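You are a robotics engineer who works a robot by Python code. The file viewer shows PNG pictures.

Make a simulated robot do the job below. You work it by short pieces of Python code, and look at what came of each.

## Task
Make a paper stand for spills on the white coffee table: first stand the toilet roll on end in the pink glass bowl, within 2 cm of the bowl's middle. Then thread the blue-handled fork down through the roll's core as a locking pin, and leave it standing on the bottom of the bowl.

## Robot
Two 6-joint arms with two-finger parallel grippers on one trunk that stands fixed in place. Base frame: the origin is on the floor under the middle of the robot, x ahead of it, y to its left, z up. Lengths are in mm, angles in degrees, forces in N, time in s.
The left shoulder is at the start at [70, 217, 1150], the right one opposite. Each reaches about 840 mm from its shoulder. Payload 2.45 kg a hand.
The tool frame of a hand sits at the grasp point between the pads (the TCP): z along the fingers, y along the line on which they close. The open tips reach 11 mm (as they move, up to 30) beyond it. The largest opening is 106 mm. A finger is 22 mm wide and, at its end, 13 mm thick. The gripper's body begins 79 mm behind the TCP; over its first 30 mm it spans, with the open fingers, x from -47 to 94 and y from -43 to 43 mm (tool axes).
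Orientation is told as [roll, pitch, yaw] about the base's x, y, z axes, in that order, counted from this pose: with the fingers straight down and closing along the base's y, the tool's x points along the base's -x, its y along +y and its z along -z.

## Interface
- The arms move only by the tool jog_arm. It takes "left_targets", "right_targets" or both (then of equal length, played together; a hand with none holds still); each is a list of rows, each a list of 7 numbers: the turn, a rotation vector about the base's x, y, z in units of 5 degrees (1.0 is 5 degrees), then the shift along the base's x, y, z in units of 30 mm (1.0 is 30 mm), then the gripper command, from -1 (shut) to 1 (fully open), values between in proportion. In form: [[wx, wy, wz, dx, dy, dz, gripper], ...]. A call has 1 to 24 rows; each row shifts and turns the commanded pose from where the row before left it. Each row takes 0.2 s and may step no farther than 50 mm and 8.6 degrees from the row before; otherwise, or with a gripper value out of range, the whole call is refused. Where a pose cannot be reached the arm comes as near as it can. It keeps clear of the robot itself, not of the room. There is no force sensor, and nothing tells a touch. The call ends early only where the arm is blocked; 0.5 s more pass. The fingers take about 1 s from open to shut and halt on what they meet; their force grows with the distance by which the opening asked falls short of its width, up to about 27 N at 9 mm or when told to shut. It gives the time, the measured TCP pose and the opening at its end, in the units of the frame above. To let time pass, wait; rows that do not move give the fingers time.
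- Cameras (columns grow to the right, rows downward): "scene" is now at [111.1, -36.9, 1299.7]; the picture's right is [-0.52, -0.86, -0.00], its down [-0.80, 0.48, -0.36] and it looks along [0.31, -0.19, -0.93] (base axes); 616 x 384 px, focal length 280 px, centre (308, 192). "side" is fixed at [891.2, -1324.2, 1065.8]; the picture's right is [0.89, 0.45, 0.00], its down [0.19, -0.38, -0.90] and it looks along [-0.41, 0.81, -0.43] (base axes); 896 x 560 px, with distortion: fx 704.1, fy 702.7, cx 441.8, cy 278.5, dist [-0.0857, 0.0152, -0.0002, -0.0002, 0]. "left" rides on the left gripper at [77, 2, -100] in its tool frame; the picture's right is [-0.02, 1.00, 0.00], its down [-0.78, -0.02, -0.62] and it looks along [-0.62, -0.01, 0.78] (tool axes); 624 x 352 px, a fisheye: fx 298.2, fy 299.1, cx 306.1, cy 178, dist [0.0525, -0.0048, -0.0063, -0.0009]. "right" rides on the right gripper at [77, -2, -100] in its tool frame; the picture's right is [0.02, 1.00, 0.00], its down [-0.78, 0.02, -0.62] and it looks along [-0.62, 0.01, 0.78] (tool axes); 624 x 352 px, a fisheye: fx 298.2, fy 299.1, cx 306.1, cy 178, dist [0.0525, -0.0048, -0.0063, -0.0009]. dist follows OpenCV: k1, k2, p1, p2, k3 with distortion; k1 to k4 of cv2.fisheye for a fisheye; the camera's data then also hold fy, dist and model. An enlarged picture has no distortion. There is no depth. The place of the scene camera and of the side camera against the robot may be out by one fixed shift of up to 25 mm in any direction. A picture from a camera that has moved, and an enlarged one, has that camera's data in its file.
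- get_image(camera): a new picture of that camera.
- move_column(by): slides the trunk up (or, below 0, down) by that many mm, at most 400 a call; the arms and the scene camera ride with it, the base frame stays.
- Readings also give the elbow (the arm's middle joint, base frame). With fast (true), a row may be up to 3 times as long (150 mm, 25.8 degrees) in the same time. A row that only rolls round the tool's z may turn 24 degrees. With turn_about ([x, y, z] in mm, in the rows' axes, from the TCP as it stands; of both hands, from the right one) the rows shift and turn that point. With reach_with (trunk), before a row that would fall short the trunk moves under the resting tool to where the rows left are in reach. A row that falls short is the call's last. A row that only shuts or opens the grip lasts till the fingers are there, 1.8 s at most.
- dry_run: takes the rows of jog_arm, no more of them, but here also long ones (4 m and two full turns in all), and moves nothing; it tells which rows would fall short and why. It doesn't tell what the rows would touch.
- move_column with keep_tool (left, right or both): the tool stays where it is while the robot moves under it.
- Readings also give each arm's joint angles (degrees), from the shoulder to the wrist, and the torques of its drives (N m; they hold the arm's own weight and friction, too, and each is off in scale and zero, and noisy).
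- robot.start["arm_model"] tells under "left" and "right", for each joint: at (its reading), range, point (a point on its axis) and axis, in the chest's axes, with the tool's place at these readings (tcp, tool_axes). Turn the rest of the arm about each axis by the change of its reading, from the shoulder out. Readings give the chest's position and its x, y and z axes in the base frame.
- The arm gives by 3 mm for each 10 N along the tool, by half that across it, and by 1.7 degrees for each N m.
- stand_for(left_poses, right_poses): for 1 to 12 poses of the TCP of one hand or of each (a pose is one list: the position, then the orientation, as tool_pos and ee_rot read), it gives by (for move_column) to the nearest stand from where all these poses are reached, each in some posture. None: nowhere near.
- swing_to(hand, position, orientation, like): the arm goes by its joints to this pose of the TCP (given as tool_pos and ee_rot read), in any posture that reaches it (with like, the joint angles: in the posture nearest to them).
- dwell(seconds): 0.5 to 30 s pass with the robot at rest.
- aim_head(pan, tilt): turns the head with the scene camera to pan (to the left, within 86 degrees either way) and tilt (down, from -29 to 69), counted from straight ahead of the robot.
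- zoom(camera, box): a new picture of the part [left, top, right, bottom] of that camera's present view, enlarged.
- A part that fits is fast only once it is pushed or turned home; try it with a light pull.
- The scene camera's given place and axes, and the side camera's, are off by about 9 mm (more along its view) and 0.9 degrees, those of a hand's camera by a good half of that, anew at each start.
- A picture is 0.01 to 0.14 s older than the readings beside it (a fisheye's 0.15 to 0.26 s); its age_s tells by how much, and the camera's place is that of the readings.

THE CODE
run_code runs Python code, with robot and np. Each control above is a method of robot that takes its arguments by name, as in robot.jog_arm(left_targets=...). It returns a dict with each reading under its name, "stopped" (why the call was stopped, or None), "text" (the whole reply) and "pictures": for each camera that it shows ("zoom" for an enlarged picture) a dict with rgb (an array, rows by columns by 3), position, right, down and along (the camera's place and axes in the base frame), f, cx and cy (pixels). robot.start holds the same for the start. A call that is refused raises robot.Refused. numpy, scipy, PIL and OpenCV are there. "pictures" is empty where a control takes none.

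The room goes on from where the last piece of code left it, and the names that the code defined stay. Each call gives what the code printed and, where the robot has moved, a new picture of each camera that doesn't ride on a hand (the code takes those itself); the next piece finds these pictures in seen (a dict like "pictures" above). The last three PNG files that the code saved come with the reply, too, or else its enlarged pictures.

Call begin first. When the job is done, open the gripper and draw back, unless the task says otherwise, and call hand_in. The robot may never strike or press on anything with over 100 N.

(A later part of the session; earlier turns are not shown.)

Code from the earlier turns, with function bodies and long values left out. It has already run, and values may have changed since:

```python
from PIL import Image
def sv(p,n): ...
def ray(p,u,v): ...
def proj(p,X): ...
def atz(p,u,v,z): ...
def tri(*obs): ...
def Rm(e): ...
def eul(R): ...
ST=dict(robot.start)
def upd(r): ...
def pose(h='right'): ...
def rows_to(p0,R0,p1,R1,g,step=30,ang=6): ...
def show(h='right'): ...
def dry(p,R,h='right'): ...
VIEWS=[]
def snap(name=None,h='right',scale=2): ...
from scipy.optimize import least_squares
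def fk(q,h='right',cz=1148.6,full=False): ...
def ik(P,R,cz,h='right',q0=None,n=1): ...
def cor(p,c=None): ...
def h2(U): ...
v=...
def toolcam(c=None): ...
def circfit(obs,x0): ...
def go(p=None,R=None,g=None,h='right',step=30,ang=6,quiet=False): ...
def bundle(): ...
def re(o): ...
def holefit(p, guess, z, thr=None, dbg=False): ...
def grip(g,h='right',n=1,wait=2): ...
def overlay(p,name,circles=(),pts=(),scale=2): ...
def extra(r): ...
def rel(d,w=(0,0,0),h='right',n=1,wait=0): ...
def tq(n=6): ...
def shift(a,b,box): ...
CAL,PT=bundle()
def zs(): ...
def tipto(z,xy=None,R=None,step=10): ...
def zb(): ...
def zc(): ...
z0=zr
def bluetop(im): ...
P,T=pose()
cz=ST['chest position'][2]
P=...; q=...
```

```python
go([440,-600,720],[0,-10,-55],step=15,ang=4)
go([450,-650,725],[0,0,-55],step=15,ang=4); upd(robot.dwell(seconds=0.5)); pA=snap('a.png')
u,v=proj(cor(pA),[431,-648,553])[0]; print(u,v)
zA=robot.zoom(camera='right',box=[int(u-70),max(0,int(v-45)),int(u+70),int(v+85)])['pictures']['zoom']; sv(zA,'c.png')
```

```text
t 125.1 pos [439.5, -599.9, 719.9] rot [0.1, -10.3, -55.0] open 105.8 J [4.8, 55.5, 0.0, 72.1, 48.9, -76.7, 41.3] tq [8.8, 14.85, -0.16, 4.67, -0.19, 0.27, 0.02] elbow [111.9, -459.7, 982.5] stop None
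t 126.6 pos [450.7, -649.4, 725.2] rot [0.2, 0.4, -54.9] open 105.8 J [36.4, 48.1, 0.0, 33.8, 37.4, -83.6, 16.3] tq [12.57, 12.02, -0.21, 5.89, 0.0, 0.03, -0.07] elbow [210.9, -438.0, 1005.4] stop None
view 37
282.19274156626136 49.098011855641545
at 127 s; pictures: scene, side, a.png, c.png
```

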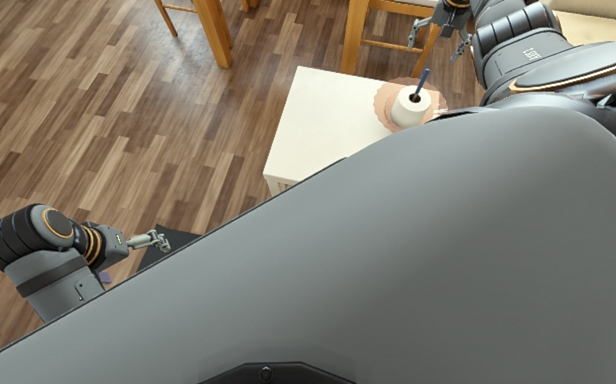

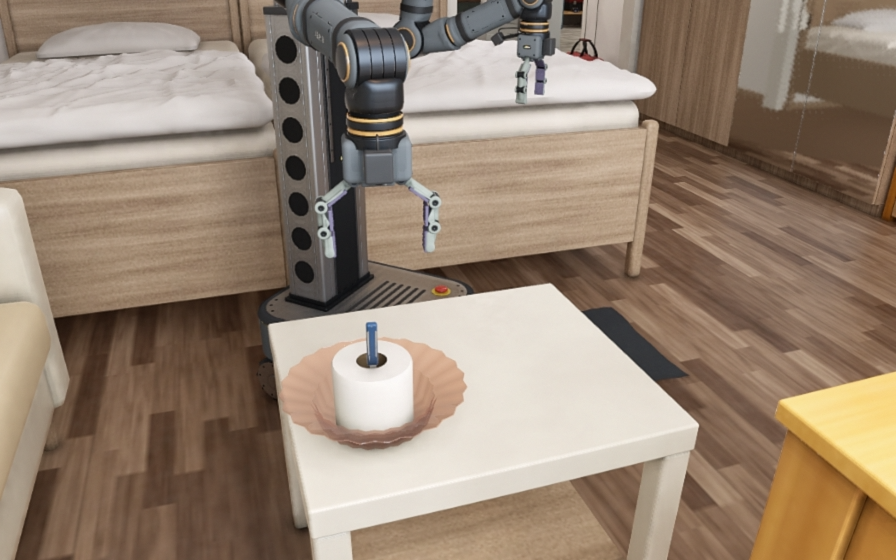

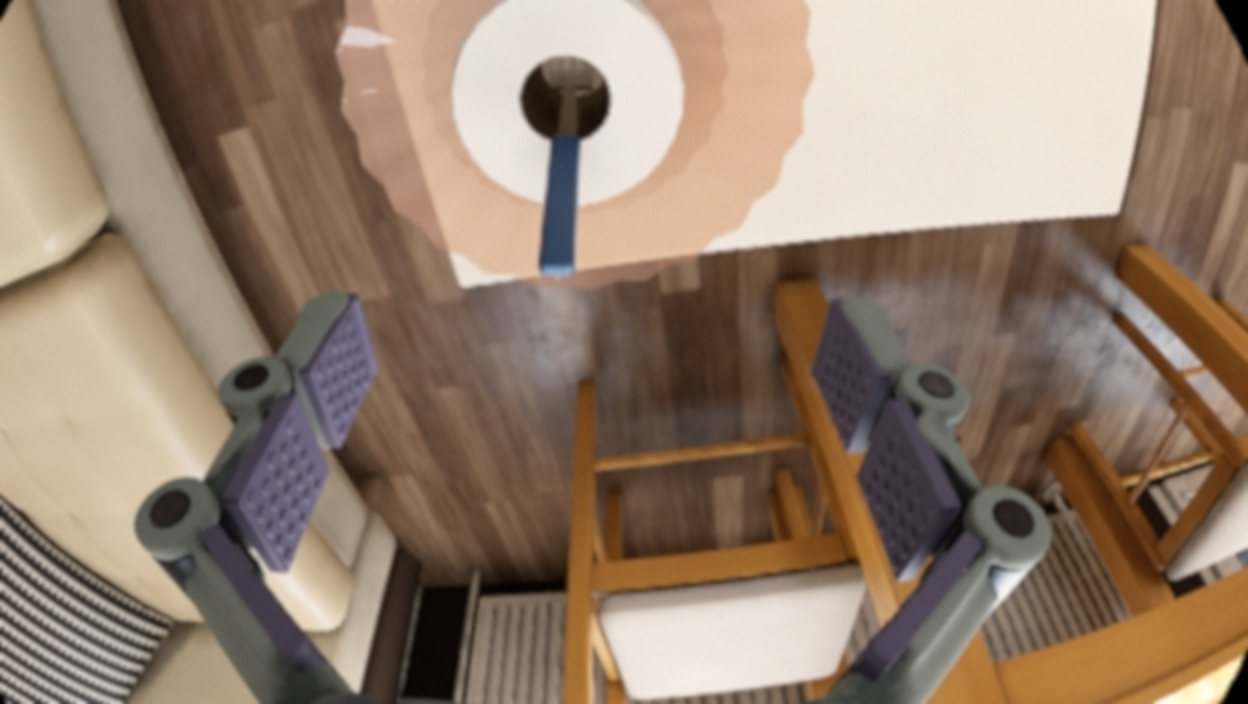

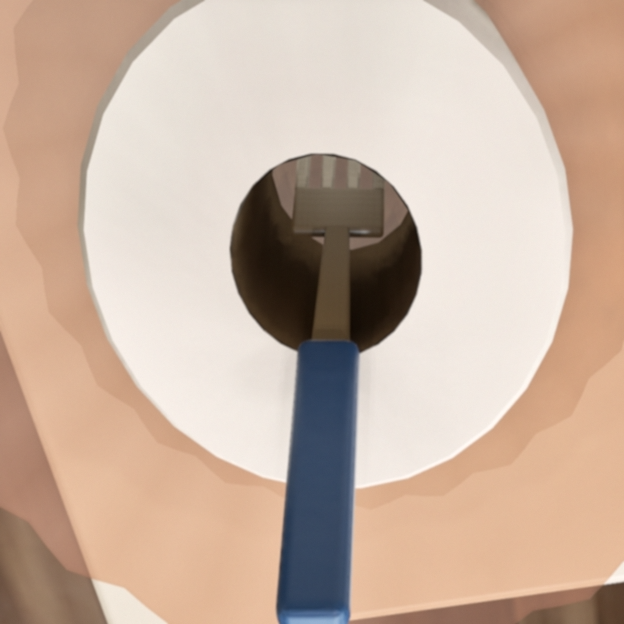

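```python
CAL2=CAL.copy(); CAL2[2]=0.0   # table touch showed heights were read ~5 mm low
a,b=cor(VIEWS[36],CAL2),cor(VIEWS[37],CAL2)
E,e1=tri((a,*h2((599,402))),(b,*h2((556,266)))); N,e2=tri((a,*h2((599,129))),(b,*h2((566,138))))
d=(N-E)/np.linalg.norm(N-E); print(E,e1,N,e2,'len',np.linalg.norm(N-E),'tilt',np.degrees(np.arccos(-d[2])),'tip',E+d*185)
print('hole',tri((a,*h2((597,86))),(b,*h2((565,98)))))
pts=h2([(815,72),(810,12),(804,130),(775,187),(733,233),(335,50),(340,110),(360,168),(395,218),(601,289),(670,272)])
P=np.array([atz(b,u,v,518.5) for u,v in pts]); s=least_squares(lambda x:np.hypot(P[:,0]-x[0],P[:,1]-x[1])-x[2],[430,-646,126]); print('rim',s.x)
print('hole',atz(b,*h2((565,98)),553))
```

```text
[ 456.5 -683.4  633.5] [0.2, 0.2] [ 441.9 -663.3  557.2] [0.1, 0.1] len 80.2425074383895 tilt 18.03499573000686 tip [ 422.83953641 -637.05922478  457.58949507]
hole (array([ 431.5, -649.3,  551.2]), [0.0, 0.0])
rim [ 431.2320632  -648.58432401  125.72622388]
hole [ 431.30655034 -648.93741388  553.        ]
at 127 s; pictures: none, as the robot has not moved
```

```python
go([450,-600,770],[0,0,-50],step=20,quiet=True)
go([420,-400,770],[0,0,-20],step=25)
za=zc(); upd(robot.dwell(seconds=4)); zb_=zc()
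print('fork',shift(za,zb_,(405,240,470,430)),'roll',shift(za,zb_,(270,320,600,500)),'bowl vs before',shift(z0,zb_,(620,320,830,560)))
sv(robot.zoom(camera='side',box=[260,270,520,470])['pictures']['zoom'],'b.png')
```

```text
t 130.9 pos [417.2, -397.6, 771.0] rot [0.0, -0.2, -20.0] open 105.8 J [-0.5, 49.2, 0.0, 106.1, 50.1, -99.7, 32.1] tq [9.02, 9.51, -0.24, 4.9, -0.02, -0.09, -0.07] elbow [97.4, -444.3, 952.8] stop None
fork [-0.01 -0.02] roll [-0.   -0.01] bowl vs before [0.01 0.03]
at 135 s; pictures: scene, side, b.png
```

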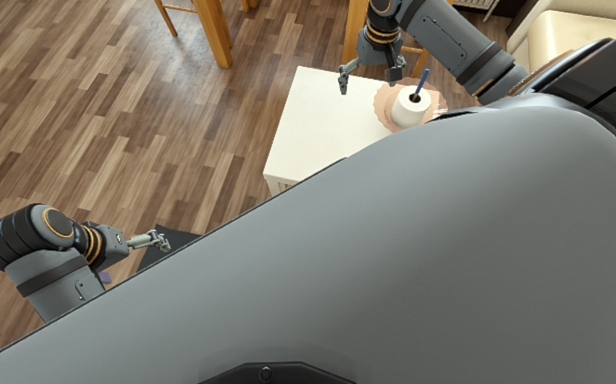

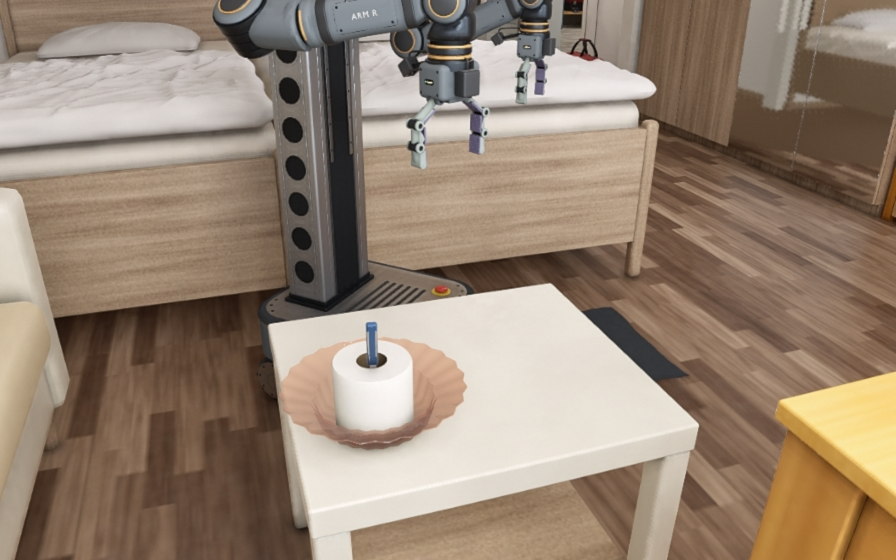

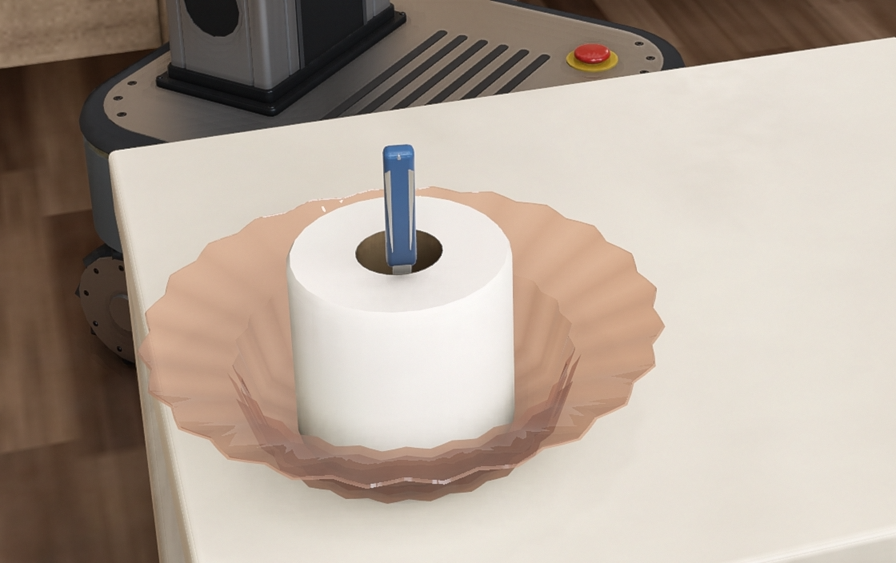

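Request:
hand_in()

```text
Handed in.
```

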